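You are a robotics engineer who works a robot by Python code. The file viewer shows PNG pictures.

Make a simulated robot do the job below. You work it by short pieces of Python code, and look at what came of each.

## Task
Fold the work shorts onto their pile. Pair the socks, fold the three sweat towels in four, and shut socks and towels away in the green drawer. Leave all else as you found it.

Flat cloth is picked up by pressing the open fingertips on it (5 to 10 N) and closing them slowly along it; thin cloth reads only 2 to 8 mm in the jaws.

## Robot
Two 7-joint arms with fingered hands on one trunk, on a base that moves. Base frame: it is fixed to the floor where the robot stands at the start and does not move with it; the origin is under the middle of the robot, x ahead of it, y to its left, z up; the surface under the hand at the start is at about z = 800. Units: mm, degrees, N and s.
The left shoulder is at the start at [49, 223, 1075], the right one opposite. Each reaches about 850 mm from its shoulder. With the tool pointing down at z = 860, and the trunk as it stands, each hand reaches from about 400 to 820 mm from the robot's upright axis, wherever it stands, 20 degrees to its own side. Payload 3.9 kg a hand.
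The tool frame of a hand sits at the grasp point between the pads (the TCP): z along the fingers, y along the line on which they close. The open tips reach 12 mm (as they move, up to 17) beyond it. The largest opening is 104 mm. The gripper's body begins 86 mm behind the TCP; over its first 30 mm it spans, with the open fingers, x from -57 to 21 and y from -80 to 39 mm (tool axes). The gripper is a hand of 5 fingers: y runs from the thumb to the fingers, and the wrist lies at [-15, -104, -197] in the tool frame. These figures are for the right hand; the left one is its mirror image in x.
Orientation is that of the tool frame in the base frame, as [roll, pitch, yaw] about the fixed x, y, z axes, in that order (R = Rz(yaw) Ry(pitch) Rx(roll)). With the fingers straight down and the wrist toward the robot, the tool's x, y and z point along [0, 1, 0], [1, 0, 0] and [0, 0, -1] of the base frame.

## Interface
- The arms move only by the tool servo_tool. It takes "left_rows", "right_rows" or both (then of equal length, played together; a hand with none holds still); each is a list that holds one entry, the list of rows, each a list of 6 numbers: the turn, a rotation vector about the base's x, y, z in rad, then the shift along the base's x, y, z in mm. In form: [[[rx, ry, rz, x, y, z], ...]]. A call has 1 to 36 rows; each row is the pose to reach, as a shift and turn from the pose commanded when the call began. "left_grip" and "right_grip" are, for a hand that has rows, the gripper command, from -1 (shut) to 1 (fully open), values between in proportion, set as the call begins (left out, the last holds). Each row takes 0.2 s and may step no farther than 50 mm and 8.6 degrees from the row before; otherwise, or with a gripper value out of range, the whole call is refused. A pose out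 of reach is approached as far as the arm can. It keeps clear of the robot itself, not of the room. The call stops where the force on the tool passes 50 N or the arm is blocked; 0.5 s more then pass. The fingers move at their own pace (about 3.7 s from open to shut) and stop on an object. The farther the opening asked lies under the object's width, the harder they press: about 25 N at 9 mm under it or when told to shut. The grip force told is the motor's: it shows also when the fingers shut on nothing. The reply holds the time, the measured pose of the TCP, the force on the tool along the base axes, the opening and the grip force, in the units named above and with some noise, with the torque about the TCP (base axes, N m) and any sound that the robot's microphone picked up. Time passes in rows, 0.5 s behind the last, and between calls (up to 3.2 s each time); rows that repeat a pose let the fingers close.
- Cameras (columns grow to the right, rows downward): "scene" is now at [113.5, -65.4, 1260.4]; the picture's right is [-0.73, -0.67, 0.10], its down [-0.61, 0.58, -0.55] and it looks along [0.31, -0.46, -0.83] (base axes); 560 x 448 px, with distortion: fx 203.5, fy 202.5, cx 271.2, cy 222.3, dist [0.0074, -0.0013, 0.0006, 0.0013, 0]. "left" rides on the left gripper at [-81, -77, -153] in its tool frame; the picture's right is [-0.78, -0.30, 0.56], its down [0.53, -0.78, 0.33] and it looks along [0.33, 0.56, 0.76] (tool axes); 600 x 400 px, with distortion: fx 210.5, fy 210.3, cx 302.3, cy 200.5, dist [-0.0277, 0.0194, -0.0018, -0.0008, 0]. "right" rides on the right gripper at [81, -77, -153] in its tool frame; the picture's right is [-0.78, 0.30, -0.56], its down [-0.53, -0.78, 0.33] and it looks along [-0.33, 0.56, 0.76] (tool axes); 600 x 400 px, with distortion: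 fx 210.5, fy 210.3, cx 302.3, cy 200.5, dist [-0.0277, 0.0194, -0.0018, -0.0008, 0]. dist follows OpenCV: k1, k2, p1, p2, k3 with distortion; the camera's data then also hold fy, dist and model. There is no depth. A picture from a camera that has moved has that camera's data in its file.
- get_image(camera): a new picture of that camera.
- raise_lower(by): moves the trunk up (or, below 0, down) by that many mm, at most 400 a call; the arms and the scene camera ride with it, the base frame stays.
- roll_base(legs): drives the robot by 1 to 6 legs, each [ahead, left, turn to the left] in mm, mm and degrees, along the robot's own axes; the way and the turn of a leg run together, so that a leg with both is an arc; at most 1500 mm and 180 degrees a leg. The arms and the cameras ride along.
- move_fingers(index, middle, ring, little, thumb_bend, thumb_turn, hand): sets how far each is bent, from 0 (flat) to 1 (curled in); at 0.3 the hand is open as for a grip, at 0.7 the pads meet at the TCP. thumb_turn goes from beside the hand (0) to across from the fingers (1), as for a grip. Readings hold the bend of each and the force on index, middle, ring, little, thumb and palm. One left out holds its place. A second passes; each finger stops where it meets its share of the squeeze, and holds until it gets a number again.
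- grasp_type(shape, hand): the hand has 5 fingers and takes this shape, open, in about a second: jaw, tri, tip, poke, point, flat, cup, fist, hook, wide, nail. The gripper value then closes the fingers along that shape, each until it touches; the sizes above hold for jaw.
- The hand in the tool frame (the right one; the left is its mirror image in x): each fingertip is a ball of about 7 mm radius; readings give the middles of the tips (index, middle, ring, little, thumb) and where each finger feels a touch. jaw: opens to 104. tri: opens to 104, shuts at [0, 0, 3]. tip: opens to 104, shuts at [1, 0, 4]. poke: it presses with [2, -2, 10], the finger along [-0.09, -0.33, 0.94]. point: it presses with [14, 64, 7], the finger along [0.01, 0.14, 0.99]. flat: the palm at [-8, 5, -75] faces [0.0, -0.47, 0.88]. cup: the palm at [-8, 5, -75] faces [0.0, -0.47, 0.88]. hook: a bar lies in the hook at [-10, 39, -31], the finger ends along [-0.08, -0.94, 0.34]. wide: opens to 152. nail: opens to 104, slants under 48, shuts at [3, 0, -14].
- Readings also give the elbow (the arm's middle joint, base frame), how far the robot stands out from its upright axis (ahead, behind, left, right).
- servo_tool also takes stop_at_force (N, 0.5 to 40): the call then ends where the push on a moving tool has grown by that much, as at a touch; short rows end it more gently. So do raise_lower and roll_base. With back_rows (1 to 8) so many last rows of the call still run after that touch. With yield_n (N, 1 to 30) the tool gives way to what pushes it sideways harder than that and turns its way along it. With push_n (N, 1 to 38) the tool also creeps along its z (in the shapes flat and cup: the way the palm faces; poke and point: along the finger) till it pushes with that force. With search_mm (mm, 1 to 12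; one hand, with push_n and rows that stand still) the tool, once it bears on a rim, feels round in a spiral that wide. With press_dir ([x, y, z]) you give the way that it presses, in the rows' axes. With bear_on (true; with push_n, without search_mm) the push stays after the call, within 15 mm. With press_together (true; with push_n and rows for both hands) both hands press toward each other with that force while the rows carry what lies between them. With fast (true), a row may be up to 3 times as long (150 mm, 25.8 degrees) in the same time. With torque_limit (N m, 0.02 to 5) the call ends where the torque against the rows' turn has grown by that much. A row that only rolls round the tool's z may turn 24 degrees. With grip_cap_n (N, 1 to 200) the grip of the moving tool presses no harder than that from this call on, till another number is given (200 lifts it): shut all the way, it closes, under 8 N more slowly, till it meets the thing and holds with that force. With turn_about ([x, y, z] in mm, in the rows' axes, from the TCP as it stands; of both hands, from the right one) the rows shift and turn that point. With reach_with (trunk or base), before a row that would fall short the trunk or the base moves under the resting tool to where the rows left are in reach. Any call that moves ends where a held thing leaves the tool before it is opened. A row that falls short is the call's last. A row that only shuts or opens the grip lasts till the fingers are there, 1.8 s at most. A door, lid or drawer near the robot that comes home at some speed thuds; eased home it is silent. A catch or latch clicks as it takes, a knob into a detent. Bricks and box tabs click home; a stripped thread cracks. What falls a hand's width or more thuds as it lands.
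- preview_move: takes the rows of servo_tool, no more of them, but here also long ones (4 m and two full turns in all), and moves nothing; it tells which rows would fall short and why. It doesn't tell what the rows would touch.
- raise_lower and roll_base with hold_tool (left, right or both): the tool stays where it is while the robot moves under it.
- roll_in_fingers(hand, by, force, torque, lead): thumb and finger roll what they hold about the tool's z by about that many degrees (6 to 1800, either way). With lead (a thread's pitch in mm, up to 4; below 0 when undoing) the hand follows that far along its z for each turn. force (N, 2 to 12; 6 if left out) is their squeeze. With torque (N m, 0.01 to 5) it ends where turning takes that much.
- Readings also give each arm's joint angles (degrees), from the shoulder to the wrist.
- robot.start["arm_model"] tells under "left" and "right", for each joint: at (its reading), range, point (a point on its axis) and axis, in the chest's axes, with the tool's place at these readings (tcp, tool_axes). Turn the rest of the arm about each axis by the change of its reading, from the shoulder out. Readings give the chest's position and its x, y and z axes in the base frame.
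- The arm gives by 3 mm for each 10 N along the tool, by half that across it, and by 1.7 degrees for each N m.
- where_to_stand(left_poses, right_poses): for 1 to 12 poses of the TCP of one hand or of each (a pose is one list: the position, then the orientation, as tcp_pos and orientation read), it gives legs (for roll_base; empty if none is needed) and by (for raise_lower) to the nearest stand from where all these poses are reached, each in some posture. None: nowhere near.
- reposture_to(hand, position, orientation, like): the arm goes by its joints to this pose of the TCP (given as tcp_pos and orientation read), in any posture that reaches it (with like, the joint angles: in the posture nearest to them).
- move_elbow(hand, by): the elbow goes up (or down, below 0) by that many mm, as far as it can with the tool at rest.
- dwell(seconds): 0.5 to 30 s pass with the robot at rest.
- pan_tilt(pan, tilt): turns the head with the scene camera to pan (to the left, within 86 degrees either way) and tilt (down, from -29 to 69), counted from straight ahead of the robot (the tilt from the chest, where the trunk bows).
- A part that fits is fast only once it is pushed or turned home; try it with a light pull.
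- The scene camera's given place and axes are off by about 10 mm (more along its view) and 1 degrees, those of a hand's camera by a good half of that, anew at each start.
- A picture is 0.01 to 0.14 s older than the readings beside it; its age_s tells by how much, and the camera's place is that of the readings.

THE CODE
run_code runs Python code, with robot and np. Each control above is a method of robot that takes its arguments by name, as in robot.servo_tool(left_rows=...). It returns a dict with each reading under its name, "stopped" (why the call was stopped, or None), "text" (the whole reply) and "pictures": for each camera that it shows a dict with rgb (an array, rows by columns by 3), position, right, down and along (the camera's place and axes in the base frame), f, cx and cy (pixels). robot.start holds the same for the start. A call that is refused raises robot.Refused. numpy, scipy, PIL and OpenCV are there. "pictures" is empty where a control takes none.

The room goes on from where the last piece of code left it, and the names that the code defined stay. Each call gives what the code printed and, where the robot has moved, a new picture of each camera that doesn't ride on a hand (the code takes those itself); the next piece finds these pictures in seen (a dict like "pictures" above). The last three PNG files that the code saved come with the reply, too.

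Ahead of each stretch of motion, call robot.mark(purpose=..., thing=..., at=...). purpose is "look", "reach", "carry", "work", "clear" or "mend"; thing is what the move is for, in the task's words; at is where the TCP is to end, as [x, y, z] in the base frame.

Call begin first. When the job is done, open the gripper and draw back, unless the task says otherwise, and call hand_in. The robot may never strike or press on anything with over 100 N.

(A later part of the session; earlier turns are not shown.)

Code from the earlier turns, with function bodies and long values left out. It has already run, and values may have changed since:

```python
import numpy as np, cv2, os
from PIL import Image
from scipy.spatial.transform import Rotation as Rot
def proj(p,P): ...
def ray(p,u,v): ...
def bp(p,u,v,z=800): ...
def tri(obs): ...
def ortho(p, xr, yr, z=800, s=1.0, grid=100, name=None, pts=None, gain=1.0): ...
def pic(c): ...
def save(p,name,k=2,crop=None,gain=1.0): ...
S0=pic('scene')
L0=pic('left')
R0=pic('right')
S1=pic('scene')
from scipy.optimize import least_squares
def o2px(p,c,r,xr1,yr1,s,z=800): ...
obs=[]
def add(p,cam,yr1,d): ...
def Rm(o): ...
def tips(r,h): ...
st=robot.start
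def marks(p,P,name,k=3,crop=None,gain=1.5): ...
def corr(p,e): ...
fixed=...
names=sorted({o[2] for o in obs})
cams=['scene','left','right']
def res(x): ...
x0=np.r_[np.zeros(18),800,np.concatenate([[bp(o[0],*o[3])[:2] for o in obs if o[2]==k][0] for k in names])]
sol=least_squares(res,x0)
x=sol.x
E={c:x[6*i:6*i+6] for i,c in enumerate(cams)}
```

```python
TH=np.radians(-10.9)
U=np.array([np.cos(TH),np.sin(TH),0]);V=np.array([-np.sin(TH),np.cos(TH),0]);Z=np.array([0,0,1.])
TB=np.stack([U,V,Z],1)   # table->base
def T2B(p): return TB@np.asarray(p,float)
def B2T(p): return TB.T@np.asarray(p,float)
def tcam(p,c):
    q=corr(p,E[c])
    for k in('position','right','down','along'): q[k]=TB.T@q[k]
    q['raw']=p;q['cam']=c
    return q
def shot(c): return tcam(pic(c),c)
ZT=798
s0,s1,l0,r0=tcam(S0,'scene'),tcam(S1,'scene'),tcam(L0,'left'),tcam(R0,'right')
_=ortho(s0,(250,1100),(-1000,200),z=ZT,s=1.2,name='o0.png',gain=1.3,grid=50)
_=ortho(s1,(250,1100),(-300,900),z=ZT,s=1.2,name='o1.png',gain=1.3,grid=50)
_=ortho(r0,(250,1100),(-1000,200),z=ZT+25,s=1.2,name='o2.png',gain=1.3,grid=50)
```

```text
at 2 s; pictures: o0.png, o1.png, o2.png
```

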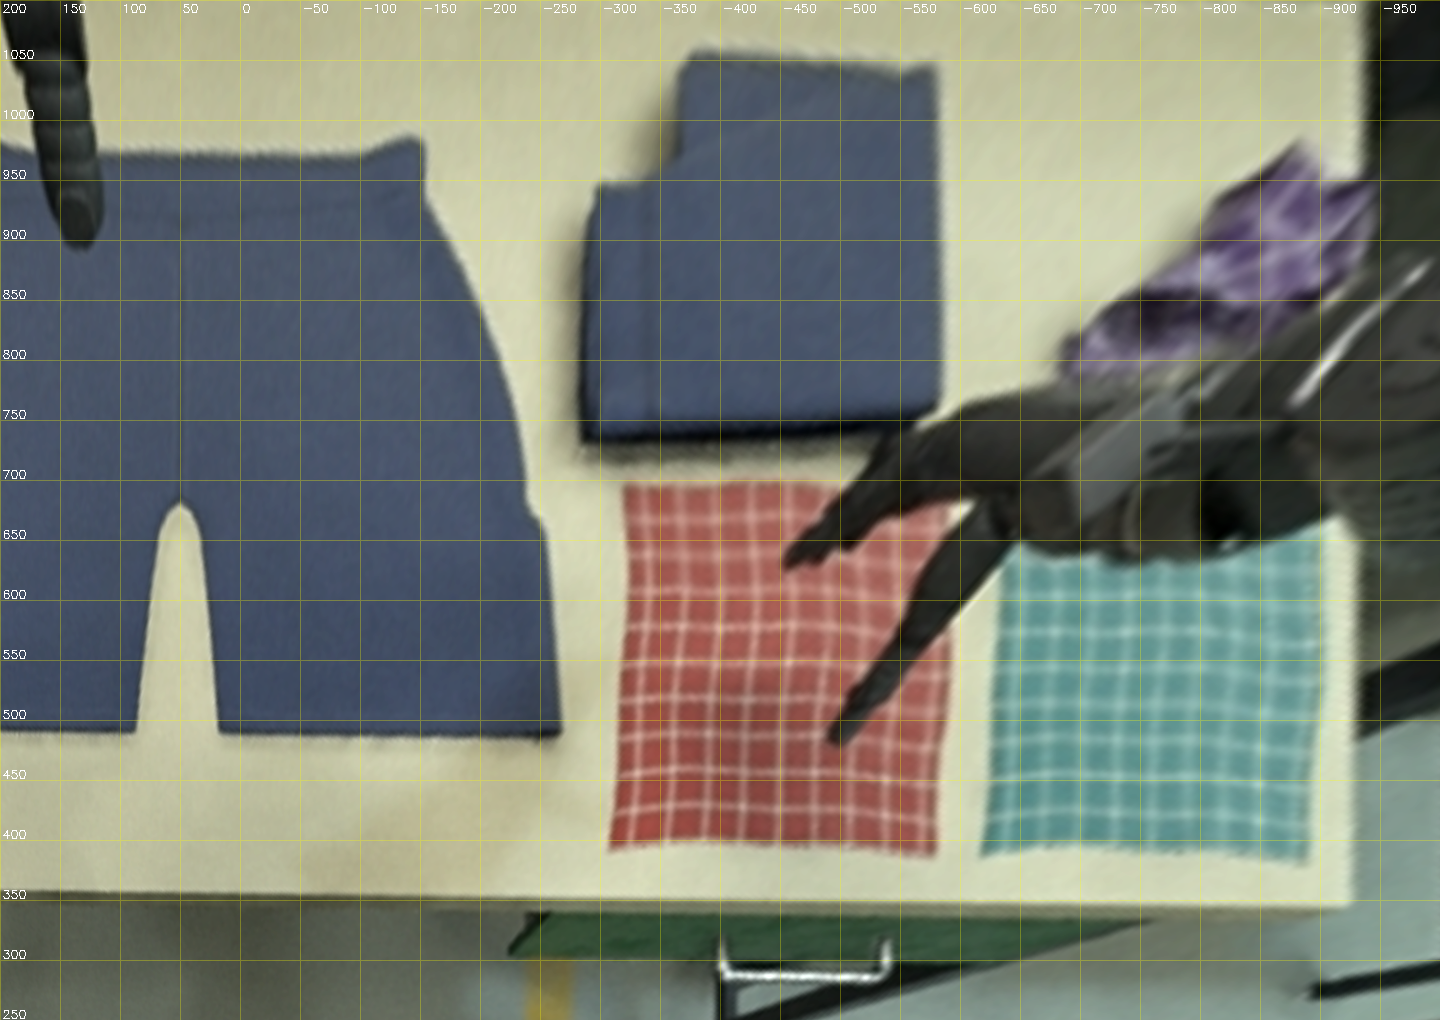

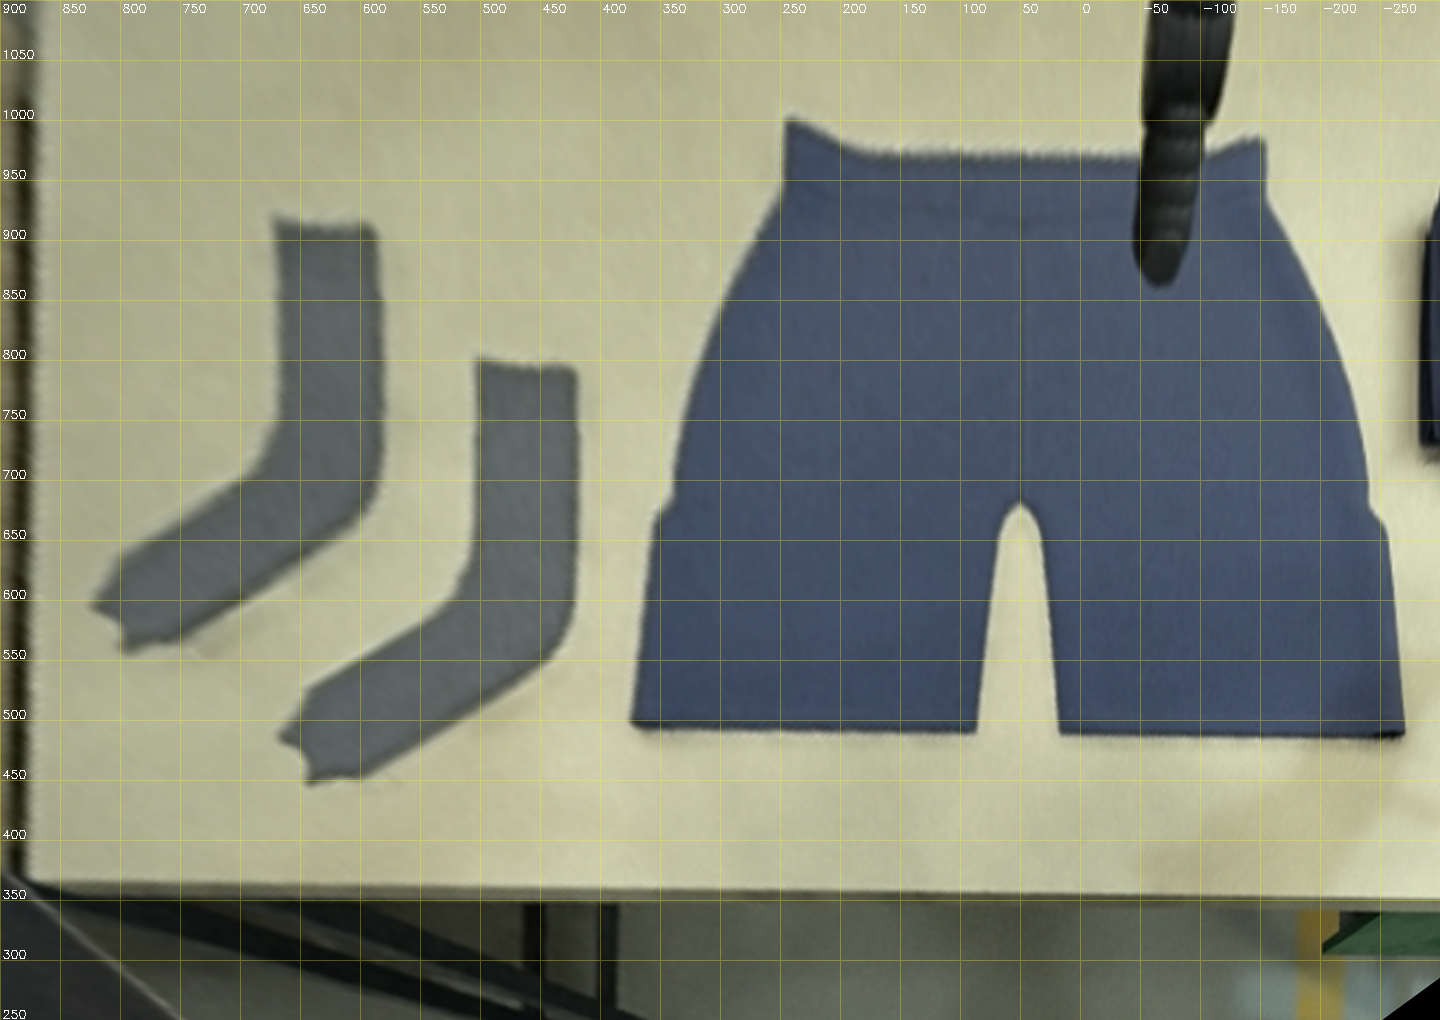

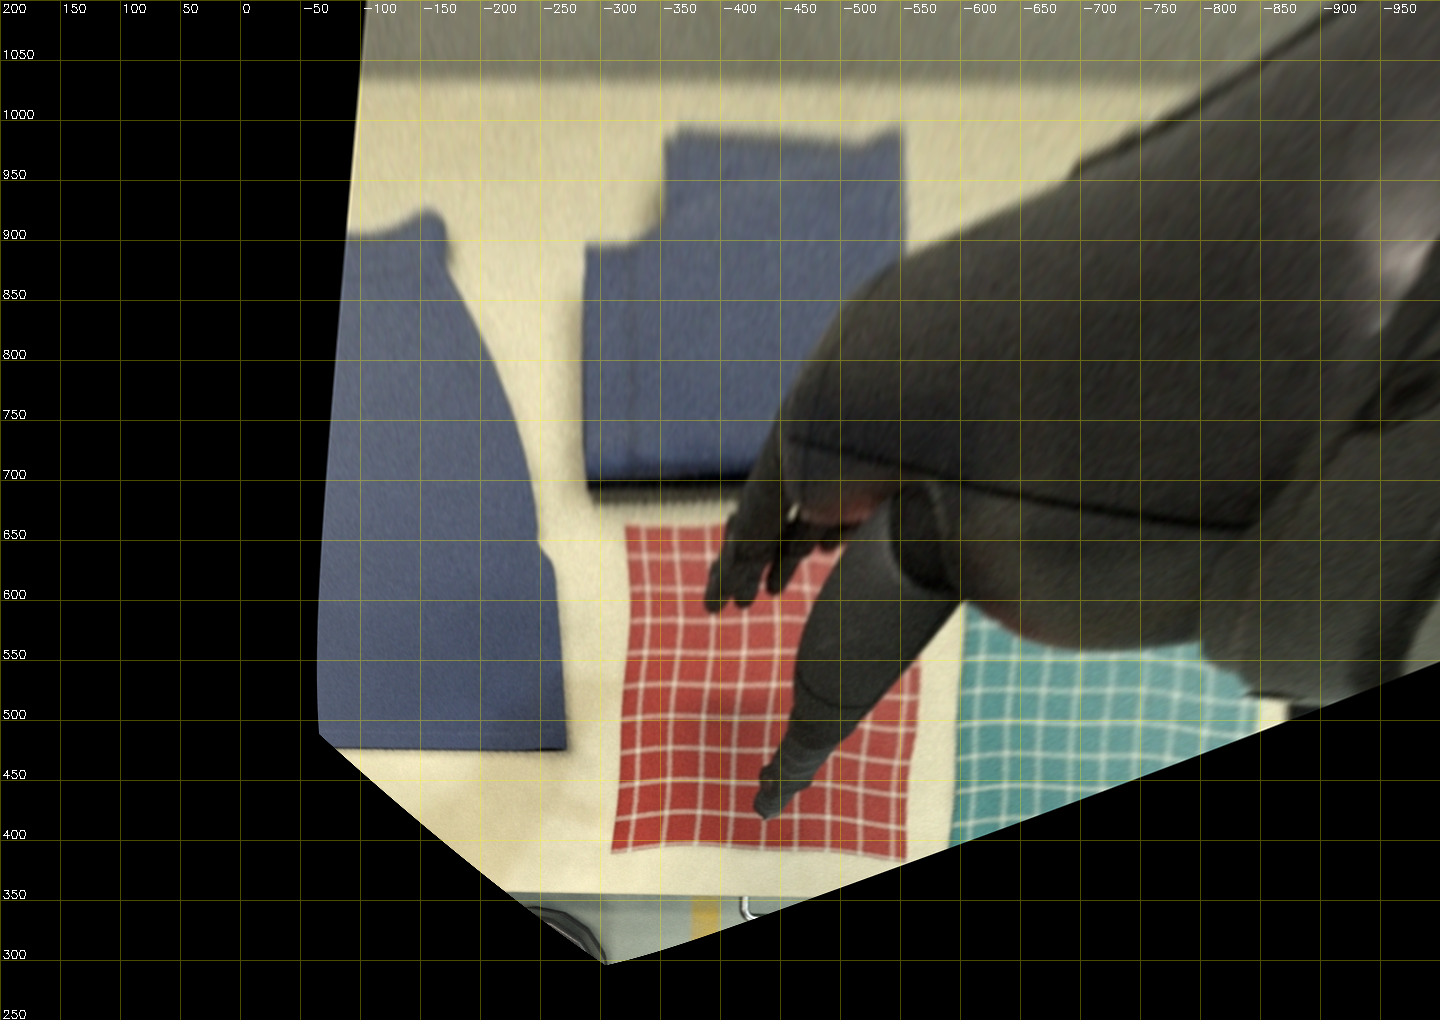

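```python
TH=np.radians(-11.5)
U=np.array([np.cos(TH),np.sin(TH),0]);V=np.array([-np.sin(TH),np.cos(TH),0]);TB=np.stack([U,V,Z],1)
s0,s1,l0,r0=tcam(S0,'scene'),tcam(S1,'scene'),tcam(L0,'left'),tcam(R0,'right')
AM=robot.start['arm_model']
def fk(h,q,allp=False):
    m=AM[h];R=np.eye(3);t=np.zeros(3);P=[];A=[]
    for i in range(7):
        ax=np.array(m['axis'][i]);ax=ax/np.linalg.norm(ax);pt=np.array(m['point'][i])
        P.append(R@pt+t);A.append(R@ax)
        Ri=Rot.from_rotvec(ax*np.radians(q[i]-m['at'][i])).as_matrix()
        t=R@(pt-Ri@pt)+t;R=R@Ri
    p=R@np.array(m['tcp'])+t;Rt=R@np.array(m['tool_axes']).T
    return (p,Rt,np.array(P),np.array(A)) if allp else (p,Rt)
def chest(r): return np.array(r['chest position']),np.array(r['chest axes']).T
for h in('left','right'):
    p,R=fk(h,st[h+'_joint angles']);c,C=chest(st);print(c+C@p,st[h+'_tcp_pos'],Rot.from_matrix(C@R).as_euler('xyz',degrees=True))
robot.mark(purpose='look',thing='work shorts',at=[433,-55,1130])
r=robot.pan_tilt(pan=0,tilt=62)
S2=pic('scene');save(S2,'s.png',gain=1.5)
print(S2['position'],S2['along'])
for P in([[0,0,0],[300,0,0]],):
    pass
print(r['text'])
```

```text
[ 432.37487114  -52.61562348 1130.83553688] [433.1, -55.0, 1129.8] [-1.79885552e+02  3.76851910e-02  9.00230319e+01]
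[ 381.8224518  -466.52633127  909.27757318] [382.3, -468.4, 907.5] [1.79982964e+02 4.19567035e-03 8.99314870e+01]
[ 125.4   -2.2 1244.2] [ 0.3458  0.003  -0.9383]
t: 3.1
left_tcp_pos: [433.2, -54.8, 1129.9]
left_orientation: [-179.8, -0.2, 90.0]
left_contact_force: [-0.1, 0.1, 0.2]
left_moment: [-0.01, 0.0, -0.01]
left_finger_gap: 103.7
left_grasp_force: 0.2
left_shape: jaw
left_bend: [0.3, 0.3, 0.3, 0.3, 0.3, 0.97]
left_finger forces: [0.0, 0.0, 0.1, 0.1, 0.0, 0.0]
left_fingertips: [[-6.0, 57.6, 2.5], [11.1, 58.8, 4.2], [28.0, 60.7, -0.2], [42.7, 57.3, -19.2], [0.4, -58.9, 2.2]]
left_joint angles: [134.1, 9.8, -83.0, 94.1, 89.9, -97.0, 84.3]
left_elbow: [311.0, 259.0, 1269.0]
right_tcp_pos: [382.3, -468.6, 907.1]
right_orientation: [-179.9, -0.1, 90.0]
right_contact_force: [0.0, 0.1, -0.1]
right_moment: [-0.02, 0.0, -0.01]
right_finger_gap: 103.7
right_grasp_force: 0.1
right_shape: jaw
right_bend: [0.3, 0.3, 0.3, 0.3, 0.3, 0.97]
right_finger forces: [0.0, 0.1, 0.0, 0.1, 0.0, 0.0]
right_fingertips: [[6.1, 57.9, 2.8], [-10.3, 59.2, 4.0], [-28.1, 58.8, 0.3], [-43.4, 57.6, -19.3], [-0.2, -59.1, 2.6]]
right_joint angles: [8.7, 139.4, -37.9, 120.8, -23.1, 7.7, 149.8]
right_elbow: [61.0, -445.0, 1316.0]
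trunk travel left (down, up): [-196.0, 195.0]
robot x, y, heading: [1.0, -0.5, -0.2]
stands out: [510.0, 420.0, 310.0, 530.0]
chest position: [10.3, -2.1, 1079.4]
chest axes: [[0.9906, 0.0003, -0.1369], [0.0, 1.0, 0.0019], [0.1369, -0.0019, 0.9906]]
head pan, tilt: [0.1, 61.9]
at 3 s; pictures: scene, s.png
```

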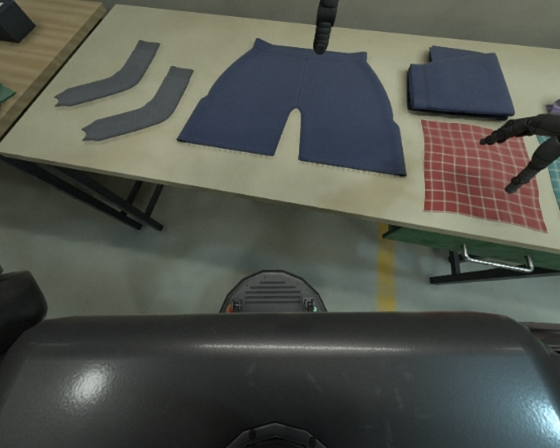

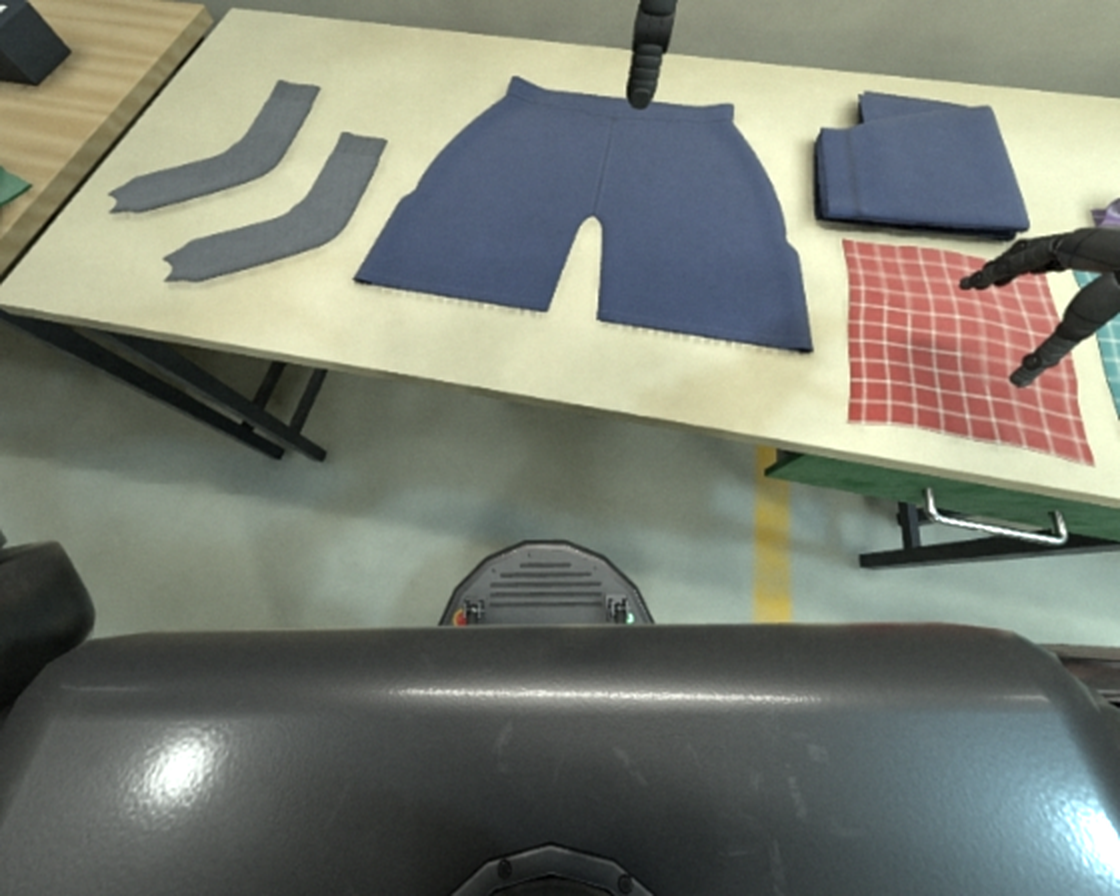

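```python
from scipy.spatial.transform import Slerp
from scipy.interpolate import PchipInterpolator, CubicSpline
RD=np.array([[0,1,0],[1,0,0],[0,0,-1.]])
def rz(d): return Rot.from_euler('z',d,degrees=True).as_matrix()
def ori(psi,pitch=0,roll=0):
    # psi: heading of tool y (thumb->fingers); pitch>0: fingers point toward +y(tool); roll>0: fingers point to the left of that heading
    return rz(psi)@Rot.from_euler('y',-pitch,degrees=True).as_matrix()@Rot.from_euler('x',roll,degrees=True).as_matrix()@RD
last=r
def cur(h,rd=None):
    rd=rd or last
    return B2T(rd[h+'_tcp_pos']),TB.T@Rm(rd[h+'_orientation'])
def stand(rd=None):
    rd=rd or last; x,y,hd=rd['robot x, y, heading']; p=B2T([x,y,0]); return np.array([p[0],p[1],hd-np.degrees(TH)])
def rowsof(h,poses,start=None):
    p0,R0_=start or cur(h)
    return [[*(TB@Rot.from_matrix(R@R0_.T).as_rotvec()).tolist(),*(TB@(np.asarray(p,float)-p0)).tolist()] for p,R in poses]
def restand(pose,frm,to):
    p,R=pose; d=rz(to[2]-frm[2])
    return d@(np.asarray(p,float)-[frm[0],frm[1],0])+[to[0],to[1],0], d@R
def prev(L=None,R=None,stands=None,show=True):
    kw={}
    for h,W in(('left',L),('right',R)):
        if W is None: continue
        if stands is not None: W=[restand(w,s,stand()) for w,s in zip(W,stands)]
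        kw[h+'_rows']=[rowsof(h,W)]
    out=robot.preview_move(**kw)
    if show: print(out['text'])
    return out
SA=np.array([175,80,20.]);SB=np.array([175,-270,20.])
L=[([525,350,900],ori(-60)),([525,350,812],ori(-60)),([525,230,1020],ori(-60)),([520,-120,1020],ori(-60)),([520,-245,820],ori(-60))]
R=[([945,225,900],ori(50)),([945,225,812],ori(50)),([945,225,940],ori(50)),([945,-125,940],ori(50)),([940,-130,820],ori(50))]
o=prev(L,R,[SA,SA,SA,SB,SB]);print(o.keys())
def eul(R): return Rot.from_matrix(TB@R).as_euler('xyz',degrees=True).tolist()
def wts(L=None,R=None):
    kw={}
    if L: kw['left_poses']=[[*T2B(p).tolist(),*eul(Q)] for p,Q in L]
    if R: kw['right_poses']=[[*T2B(p).tolist(),*eul(Q)] for p,Q in R]
    o=robot.where_to_stand(**kw);print(o['text']);return o
wts(L[:2],R[:2]);wts(L[-1:],R[-1:])
s2=tcam(S2,'scene')
_=ortho(s2,(250,1100),(-700,500),z=ZT,s=1.2,name='o0.png',gain=1.3,grid=50)
```

```text
right hand would fall short: row 1, 2, 3, 4, 5 (row 1: joint 2, 7 at its end (1 is at the shoulder); short by 307.0 mm and 17.0 degrees; the last pose is in reach with the trunk moved by -150.0 mm; with reach_with the robot looks for a place from which the rows are in reach)
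left fingertips at the last pose, as now bent (base frame): [[336.0, -153.0, 818.0], [353.0, -152.0, 817.0], [370.0, -150.0, 821.0], [385.0, -144.0, 840.0], [322.0, -37.0, 819.0]]
right fingertips at the last pose, as now bent (base frame): [[814.0, -98.0, 819.0], [823.0, -112.0, 818.0], [832.0, -127.0, 822.0], [837.0, -141.0, 841.0], [715.0, -161.0, 820.0]]
dict_keys(['stopped', 'text', 'right hand would fall short', 'left fingertips at the last pose, as now bent (base frame)', 'right fingertips at the last pose, as now bent (base frame)', 'pictures'])
legs: [[300.0, 225.0, 0.0], [0.0, 0.0, 15.0]]
by: 0.0
legs: [[225.0, -150.0, 0.0], [0.0, 0.0, 15.0]]
by: 0.0
at 3 s; pictures: scene, o0.png
```

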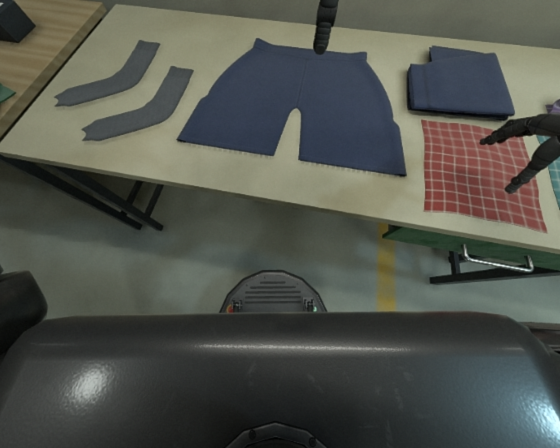

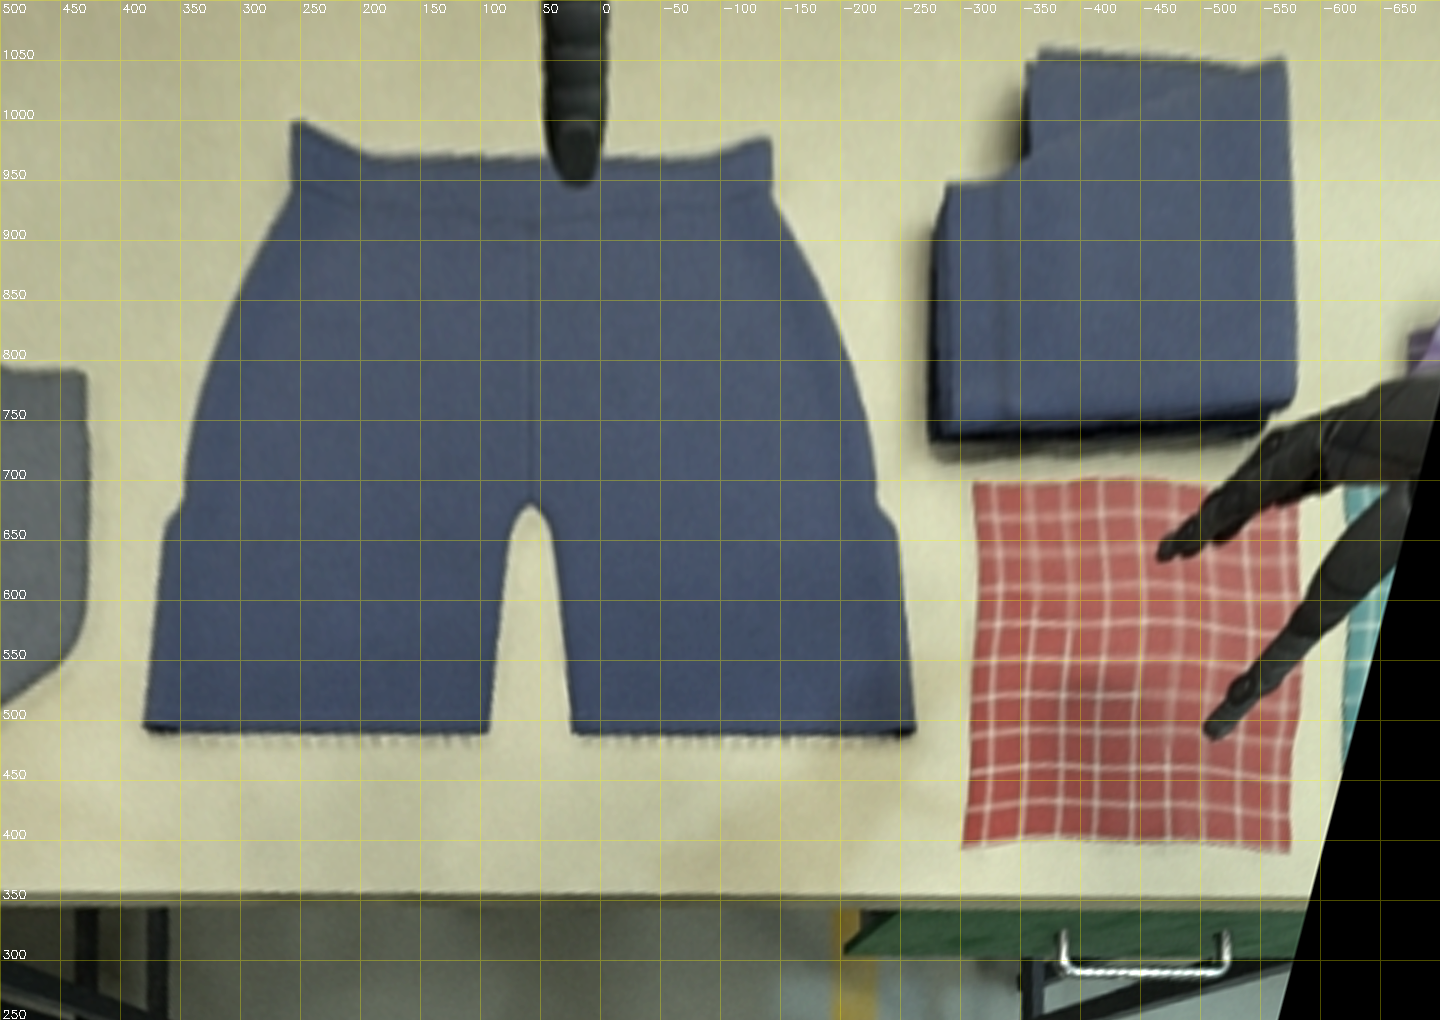

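```python
def fkf(h,q):
    m=AMN[h];R=np.eye(3);t=np.zeros(3);P=np.zeros((7,3));A=np.zeros((7,3))
    d=np.radians(q-m['at'])
    for i in range(7):
        P[i]=R@m['pt'][i]+t;A[i]=R@m['ax'][i]
        K=m['K'][i];Ri=np.eye(3)+np.sin(d[i])*K+(1-np.cos(d[i]))*m['K2'][i]
        t=R@(m['pt'][i]-Ri@m['pt'][i])+t;R=R@Ri
    return R@m['tcp']+t,R@m['Rt'],P,A
AMN={}
for h in('left','right'):
    m=AM[h];ax=np.array(m['axis']);ax/=np.linalg.norm(ax,axis=1)[:,None]
    K=[np.array([[0,-a[2],a[1]],[a[2],0,-a[0]],[-a[1],a[0],0]]) for a in ax]
    AMN[h]=dict(at=np.array(m['at']),pt=np.array(m['point']),ax=ax,K=K,K2=[k@k for k in K],tcp=np.array(m['tcp']),Rt=Rot.from_matrix(np.array(m['tool_axes']).T).as_matrix(),rg=np.array(m['range']))
def chestT(s=None,rd=None,dz=0):
    rd=rd or last;c,C=chest(rd);c=B2T(c)+[0,0,dz];C=TB.T@C
    if s is not None: c,C=restand((c,C),stand(rd),s)
    return c,C
def ik(h,pose,q0,s=None,it=60,center=0.0,dz=0):
    c,C=chestT(s,dz=dz);p=C.T@(np.asarray(pose[0],float)-c);R=C.T@pose[1]
    q=np.array(q0,float);rg=AMN[h]['rg'];mid=rg.mean(1);hw=(rg[:,1]-rg[:,0])/2
    for k in range(it):
        pp,RR,P,A=fkf(h,q)
        e=np.r_[p-pp,200*Rot.from_matrix(R@RR.T).as_rotvec()]
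        if np.linalg.norm(e)<0.5 and center==0: break
        J=np.vstack([np.cross(A,pp-P).T,200*A.T])
        Ji=J.T@np.linalg.inv(J@J.T+100*np.eye(6))
        dq=Ji@e
        if center and k<it-8: dq+=(np.eye(7)-Ji@J)@(-center*((q-mid)/hw)**5)
        dq=np.degrees(dq);dq*=min(1,12/max(np.abs(dq).max(),1e-9))
        q=np.clip(q+dq,rg[:,0],rg[:,1])
    pp,RR,P,A=fkf(h,q)
    err=np.linalg.norm(np.r_[p-pp,200*Rot.from_matrix(R@RR.T).as_rotvec()])
    return q,err,np.min(np.minimum(q-rg[:,0],rg[:,1]-q)),c+C@P[3]
def postures(h,pose,s=None,n=25,dz=0):
    rg=AMN[h]['rg'];rng=np.random.default_rng(0);out=[]
    for i in range(n):
        q,e,m,el=ik(h,pose,rng.uniform(rg[:,0]*.8,rg[:,1]*.8),s,it=90,center=0.3,dz=dz)
        if e<3 and not any(np.abs(q-o[0]).max()<15 for o in out): out.append((q,e,m,el))
    for q,e,m,el in out: print(h,q.round(),'margin',round(m),'elbow',el.round())
    if not out: print(h,'none')
    return out
np.set_printoptions(suppress=True,linewidth=170)
print('R pick');_=postures('right',R[1],SA)
print('R place');_=postures('right',R[-1],SB)
print('L pick');_=postures('left',L[1],SA)
print('L place');_=postures('left',L[-1],SB)
print('std');_=postures('right',([550,-200,815],ori(0)),[0,0,0]);_=postures('left',([550,200,815],ori(0)),[0,0,0])
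```

```text
R pick
right none
R place
right none
L pick
left [-48. 142.  30. 114. -27.  19. 114.] margin 5 elbow [ 292.  566. 1210.]
left [ 63.  52. -59. 114. -92.  67. 153.] margin 19 elbow [229. 602. 961.]
left [ 62.  51. -57. 114.  88. -68. -27.] margin 30 elbow [229. 600. 956.]
left [ 81.  56. -81. 114. -85.  55. 152.] margin 20 elbow [ 234.  617. 1018.]
L place
left [ 63.  14. -67. 118.  57. -79.  10.] margin 26 elbow [372. 109. 896.]
left [  41.   -0.  -46.  118. -138.  100.  172.] margin 0 elbow [326.   8. 807.]
left [ 109.   15. -112.  118. -111.   36. -145.] margin 26 elbow [ 418.  128. 1127.]
left [ 83.  19. -87. 118.  64. -60.  21.] margin 26 elbow [401. 144. 997.]
std
right [ 53.  39. -42. 108.  34. -88.  44.] margin 27 elbow [ 248. -416.  900.]
right [  94.   50.  -96.  108. -130.   65. -111.] margin 34 elbow [ 274. -461. 1057.]
right [ -55.  142.   41.  108. -124.   43.  -91.] margin 5 elbow [ 293. -413. 1183.]
right [-56. 141.  42. 108.  56. -44.  88.] margin 6 elbow [ 292. -416. 1179.]
right [ 73.  49. -70. 108.  44. -76.  59.] margin 36 elbow [ 262. -455.  984.]
left [ 54.  38. -43. 108.  34. -88.  44.] margin 27 elbow [248. 416. 901.]
left [  94.   50.  -97.  108. -130.   65. -111.] margin 34 elbow [ 274.  461. 1057.]
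left [ -55.  143.   41.  108. -124.   43.  -91.] margin 4 elbow [ 292.  414. 1183.]
left [-56. 142.  43. 108.  56. -44.  88.] margin 5 elbow [ 292.  417. 1178.]
left [ 73.  48. -70. 108.  44. -76.  58.] margin 36 elbow [262. 455. 984.]
at 3 s; pictures: none, as the robot has not moved
```

```python
SA=np.array([195,150,20.]);SB=np.array([190,-260,20.])
print('R pick');_=postures('right',([930,225,812],ori(65)),SA,n=12)
print('R pre');_=postures('right',([925,225,880],ori(65)),SA,n=12)
print('R place');_=postures('right',([930,-115,825],ori(75,15)),SB,n=12)
print('L pick');_=postures('left',([512,355,812],ori(-80)),SA,n=12)
print('L place');_=postures('left',([512,-240,825],ori(-70)),SB,n=12)
def legto(s):
    s0_=stand();d=rz(-s0_[2])[:2,:2]@(np.array(s[:2])-s0_[:2]);th=np.radians(s[2]-s0_[2])
    if abs(th)>1e-4:
        Vm=np.array([[np.sin(th),-(1-np.cos(th))],[1-np.cos(th),np.sin(th)]])/th;d=np.linalg.solve(Vm,d)
    return [float(d[0]),float(d[1]),float(np.degrees(th))]
def brief(rd=None,hands=('left','right')):
    rd=rd or last
    print('t',rd['t'],'stopped',rd['stopped'],'stand',stand(rd).round(1),'chestz',rd['chest position'][2],{k:rd[k] for k in rd if 'sound' in k or 'hear' in k})
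    for h in hands:
        p,R_=cur(h,rd);print(' ',h,p.round(1),'z',R_[:,2].round(2),'psi',round(np.degrees(np.arctan2(R_[1,1],R_[0,1]))),'F',(TB.T@np.array(rd[h+'_contact_force'])).round(1),'gap',rd[h+'_finger_gap'],'grip',rd[h+'_grasp_force'],'ff',rd[h+'_finger forces'],'q',np.round(rd[h+'_joint angles']).astype(int).tolist())
    known=set(robot.start.keys())
    ex={k:v for k,v in rd.items() if k not in known}
    if ex: print('  extra',ex)
def mark(purpose,thing,p): robot.mark(purpose=purpose,thing=thing,at=[round(float(v)) for v in T2B(p)])
def drive(s,**kw):
    global last
    last=robot.roll_base(legs=[legto(s)],**kw);brief();return last
print(stand(),legto(SA))
```

```text
R pick
right [ 87. -13.  73.  38. -37. -77. -72.] margin 10 elbow [ 597.  120. 1017.]
right [ 85.  21. -68.  38. -90.  60. 144.] margin 28 elbow [ 639.  -31. 1012.]
right [ 80.  18. -48.  38.  73. -66. -37.] margin 36 elbow [633. -19. 989.]
R pre
right [ 95. -16.  80.  43. -46. -82. -72.] margin 7 elbow [ 592.  136. 1060.]
right [ 91.  23. -68.  43. -90.  65. 149.] margin 23 elbow [ 644.  -43. 1043.]
right [ 86.  21. -53.  43.  77. -70. -31.] margin 41 elbow [ 641.  -32. 1022.]
R place
right [ 86.  -6.  64.  19. -12. -69. -78.] margin 17 elbow [ 610. -328. 1016.]
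right [ 86.  11. -65.  19. -70.  56. 116.] margin 17 elbow [ 628. -384. 1017.]
right [  98.    8. -147.   19. -161.  -50.  -79.] margin 0 elbow [ 629. -371. 1057.]
right [ 82.   8. -32.  19.  78. -61. -64.] margin 17 elbow [ 622. -373. 1003.]
right [ 88.  12. -81.  19. -53.  53. 114.] margin 17 elbow [ 630. -386. 1025.]
L pick
left [-53. 145.  40. 118. -36.  26. 112.] margin 2 elbow [ 336.  628. 1194.]
left [ 77.  48. -78. 118. -82.  63. 143.] margin 26 elbow [289. 669. 996.]
left [ 68.  46. -66. 118.  94. -70. -37.] margin 26 elbow [285. 660. 962.]
L place
left [  46.    4.  -51.  120. -127.   97.  171.] margin 1 elbow [354.  49. 825.]
left [ 111.   15. -113.  120. -102.   32. -159.] margin 13 elbow [ 431.  137. 1139.]
left [ 132.    1. -133.  120. -113.    5. -134.] margin 14 elbow [ 423.   56. 1247.]
left [ 77.  18. -80. 120.  69. -65.   8.] margin 24 elbow [408. 149. 965.]
[ 1.07960867 -0.29059442 11.3       ] [227.49219421117647, 92.49577321879784, 8.7]
at 3 s; pictures: none, as the robot has not moved
```

```python
mark('reach','work shorts',[512,355,880])
drive(SA)
s3=shot('scene')
_=ortho(s3,(300,1100),(-500,700),z=ZT,s=1.2,name='o0.png',gain=1.3,grid=50)
print(last['text'])
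```

```text
t 5.4 stopped None stand [192.4 150.7  19.9] chestz 1079.4 {}
  left [ 620.   246.8 1129.4] z [-0.  0. -1.] psi 20 F [0.3 0.1 0.2] gap 103.7 grip 0.1 ff [0.1, 0.1, 0.0, 0.0, 0.1, 0.0] q [134, 10, -83, 94, 90, -97, 84]
  right [ 712.5 -159.8  907.2] z [-0.  0. -1.] psi 20 F [ 0.   0.3 -0.1] gap 103.7 grip 0.0 ff [0.1, 0.1, 0.0, 0.0, 0.1, 0.1] q [9, 140, -38, 121, -23, 8, 150]
t: 5.4
left_tcp_pos: [656.7, 118.2, 1129.4]
left_orientation: [-179.8, -0.1, 98.4]
left_contact_force: [0.3, 0.0, 0.2]
left_moment: [0.0, 0.06, 0.01]
left_finger_gap: 103.7
left_grasp_force: 0.1
left_shape: jaw
left_bend: [0.3, 0.3, 0.3, 0.3, 0.3, 0.97]
left_finger forces: [0.1, 0.1, 0.0, 0.0, 0.1, 0.0]
left_fingertips: [[-6.0, 57.6, 2.5], [11.1, 58.8, 4.2], [28.0, 60.7, -0.2], [42.7, 57.3, -19.2], [0.4, -58.9, 2.2]]
left_joint angles: [134.1, 9.8, -83.0, 94.1, 89.9, -97.0, 84.3]
left_elbow: [489.0, 410.0, 1269.0]
right_tcp_pos: [666.3, -298.6, 907.2]
right_orientation: [-179.8, -0.1, 98.3]
right_contact_force: [0.1, 0.3, -0.1]
right_moment: [-0.02, 0.01, 0.0]
right_finger_gap: 103.7
right_grasp_force: 0.0
right_shape: jaw
right_bend: [0.3, 0.3, 0.3, 0.3, 0.3, 0.97]
right_finger forces: [0.1, 0.1, 0.0, 0.0, 0.1, 0.1]
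right_fingertips: [[6.1, 57.9, 2.8], [-10.3, 59.2, 4.0], [-28.1, 58.8, 0.3], [-43.4, 57.6, -19.3], [-0.2, -59.1, 2.6]]
right_joint angles: [8.6, 139.5, -37.9, 120.8, -23.1, 7.7, 149.9]
right_elbow: [345.0, -323.0, 1316.0]
trunk travel left (down, up): [-196.0, 195.0]
robot x, y, heading: [218.6, 109.3, 8.4]
stands out: [510.0, 420.0, 310.0, 530.0]
chest position: [230.4, 108.5, 1079.4]
chest axes: [[0.9799, 0.1447, -0.1377], [-0.1459, 0.9893, 0.0016], [0.1364, 0.0186, 0.9905]]
head pan, tilt: [0.1, 61.9]
at 5 s; pictures: scene, o0.png
```

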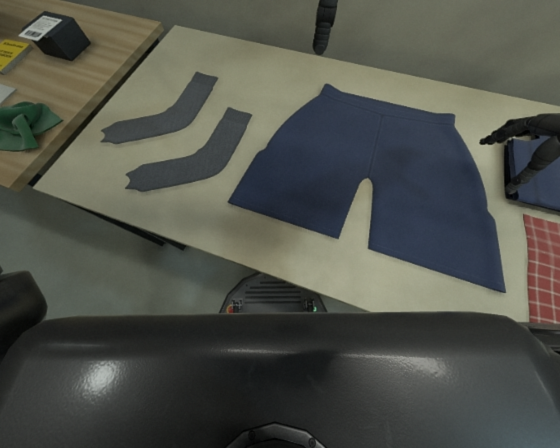

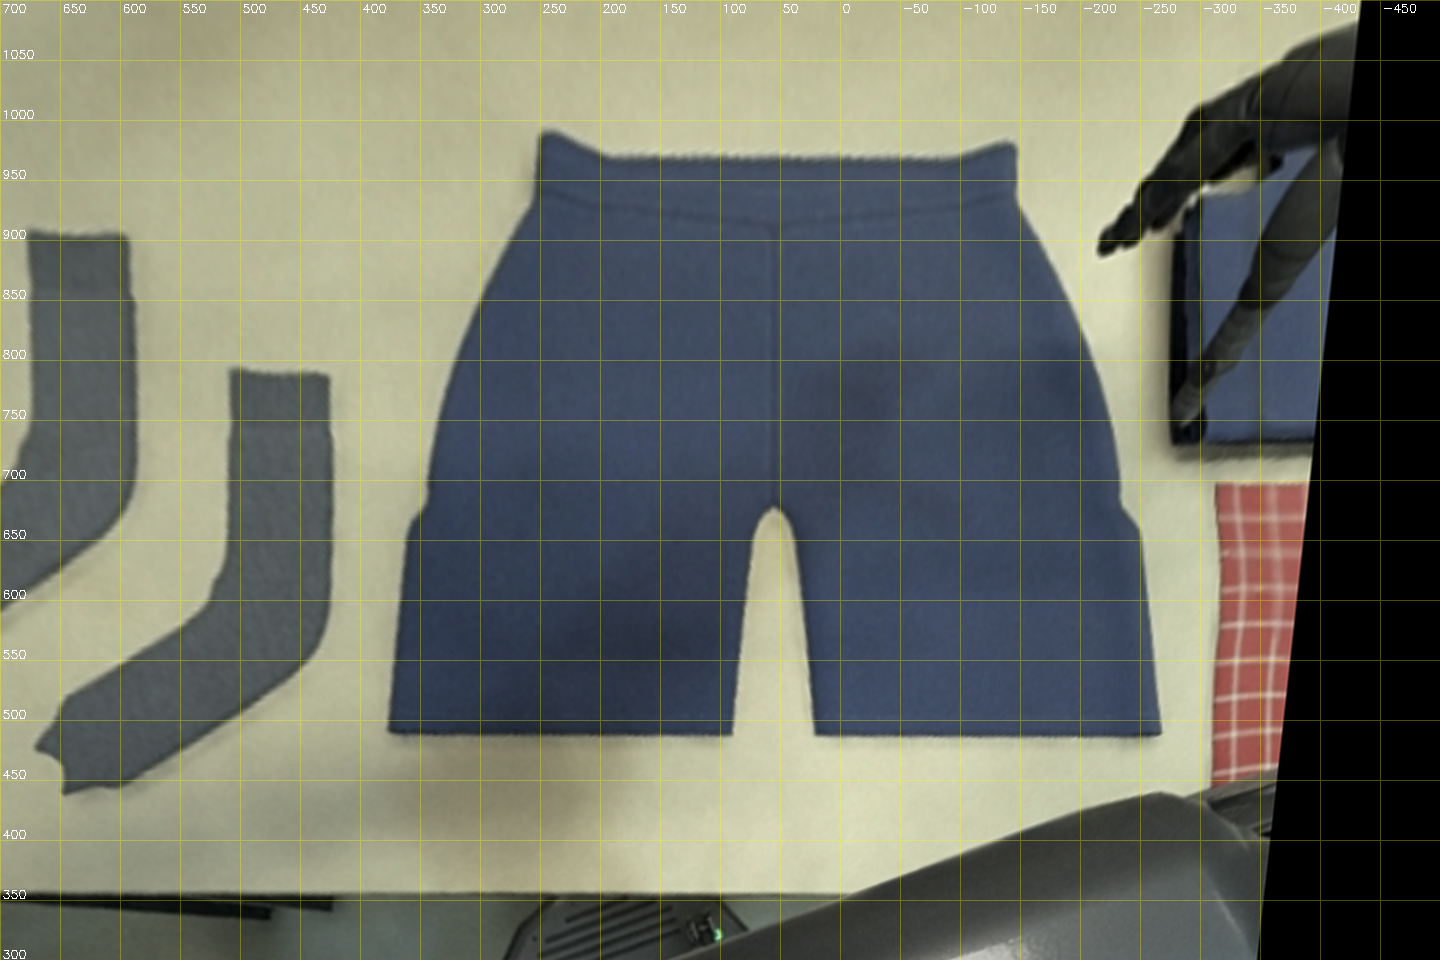

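```python
def G(w): return float(np.clip(w/52-1,-1,1))
def plan(W,v=38,w=7.0,nmin=2,ease=0.25,starts=None):
    # W: {hand:[(p,R),...]} same length; returns {hand:[poses]}
    full={h:[(starts or {}).get(h) or cur(h)]+[(np.asarray(p,float),R_) for p,R_ in ws] for h,ws in W.items()}
    m=len(next(iter(full.values())))
    seg=np.array([max(max(np.linalg.norm(f[i+1][0]-f[i][0])/v,np.degrees(Rot.from_matrix(f[i+1][1]@f[i][1].T).magnitude())/w) for f in full.values()) for i in range(m-1)])+1e-3
    s=np.r_[0,np.cumsum(seg)]
    I={h:(PchipInterpolator(s,np.array([p for p,_ in f])),Slerp(s,Rot.from_matrix([R_ for _,R_ in f]))) for h,f in full.items()}
    n=max(nmin,int(np.ceil(s[-1])))
    while True:
        k=np.arange(n)+.5;ramp=max(1,min(3,n*ease));vel=np.minimum(1,np.minimum(k,n-k)/ramp+.15);u=np.cumsum(vel)/vel.sum()*s[-1];u=np.minimum(u,s[-1])
        out={h:[(I[h][0](x),I[h][1](x).as_matrix()) for x in u] for h in full};ok=True
        for h in full:
            P=[full[h][0]]+out[h]
            if max(np.linalg.norm(P[i+1][0]-P[i][0]) for i in range(n))>min(49,v*1.15) or max(np.degrees(Rot.from_matrix(P[i+1][1]@P[i][1].T).magnitude()) for i in range(n))>8.4: ok=False
        if ok: return out
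        n+=1
def play(P,gl=None,gr=None,check=True,quiet=False,**kw):
    global last
    n=len(next(iter(P.values())))
    for i0 in range(0,n,36):
        a={h+'_rows':[rowsof(h,P[h][i0:i0+36])] for h in P}
        if check:
            o=robot.preview_move(**a)
            bad={k:v for k,v in o.items() if 'short' in k}
            if bad: print('NOT MOVED',bad);raise RuntimeError('falls short')
        if gl is not None and 'left' in P: a['left_grip']=gl
        if gr is not None and 'right' in P: a['right_grip']=gr
        last=robot.servo_tool(**a,**kw)
        if last['stopped']: break
    if not quiet: brief(hands=list(P))
    return last
def go(L=None,R=None,gl=None,gr=None,v=38,w=7.0,hold=0,nmin=2,**kw):
    W={h:x for h,x in(('left',L),('right',R)) if x is not None}
    P=plan(W,v,w,nmin)
    for h in P: P[h]=P[h]+[P[h][-1]]*hold
    return play(P,gl,gr,**kw)
def repost(h,pose,like):
    global last
    last=robot.reposture_to(hand=h,position=T2B(pose[0]).tolist(),orientation=eul(pose[1]),like=[float(x) for x in like]);brief(hands=[h])
PL=(np.array([512,348,850.]),ori(-85));PR=(np.array([928,228,870.]),ori(78,0,-8))
q,e,m,el=ik('right',(PR[0]-[0,0,55],PR[1]),[86,21,-53,43,77,-70,-31]);print(q.round(),e,m)
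q,e,m,el=ik('right',PR,[86,21,-53,43,77,-70,-31]);print(q.round(),e,m);qR=q
assert e<2
mark('reach','work shorts',PL[0])
go(L=[([540,335,950],ori(-60)),PL],gl=G(60),v=45,w=8)
print(last['left_fingertips'])
mark('reach','work shorts',PR[0])
repost('right',PR,qR)
```

```text
[ 81.  19. -54.  40.  78. -65. -51.] 0.025854757166726677 37.721654088231844
[ 85.  20. -53.  42.  78. -70. -48.] 0.15135282056417454 39.74583795105837
t 9.4 stopped None stand [192.4 150.7  19.9] chestz 1080.0 {}
  left [510.3 347.7 851.5] z [-0. -0. -1.] psi -85 F [0.1 0.2 0.2] gap 60.7 grip 0.1 ff [0.0, 0.0, 0.1, 0.0, 0.0, 0.0] q [84, 47, -78, 118, 105, -66, -40]
  extra {"left joints allow a turn about the tool's z of": [160.0, -170.0]}
[[-5.3, 37.8, 4.1], [11.3, 37.2, 3.4], [26.5, 38.5, 0.2], [41.3, 35.9, -10.9], [0.0, -37.7, 3.2]]
t 15.1 stopped None stand [192.4 150.7  19.9] chestz 1079.2 {}
  right [927.7 227.6 869.9] z [ 0.13 -0.03 -0.99] psi 78 F [-0.3  0.5 -0.4] gap 103.7 grip 0.1 ff [0.0, 0.0, 0.0, 0.0, 0.1, 0.1] q [84, 20, -50, 43, 76, -71, -47]
at 15 s; pictures: scene
```

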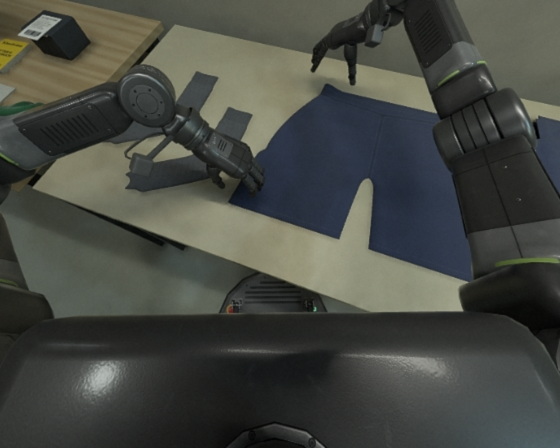

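```python
def tipsT(h,rd=None): return tips(rd or last,h)@TB
l=shot('left');rr=shot('right')
a=ortho(l,(430,630),(250,450),z=ZT+4,s=3,gain=1.5,grid=25,pts=tipsT('left'))
b=ortho(rr,(830,1030),(130,330),z=ZT+6,s=3,gain=1.5,grid=25,pts=tipsT('right'))
Image.fromarray(np.hstack([a,b])).save('o0.png')
save(l,'l.png',gain=1.4);save(rr,'r.png',gain=1.4)
```

```text
at 15 s; pictures: o0.png, l.png, r.png
```

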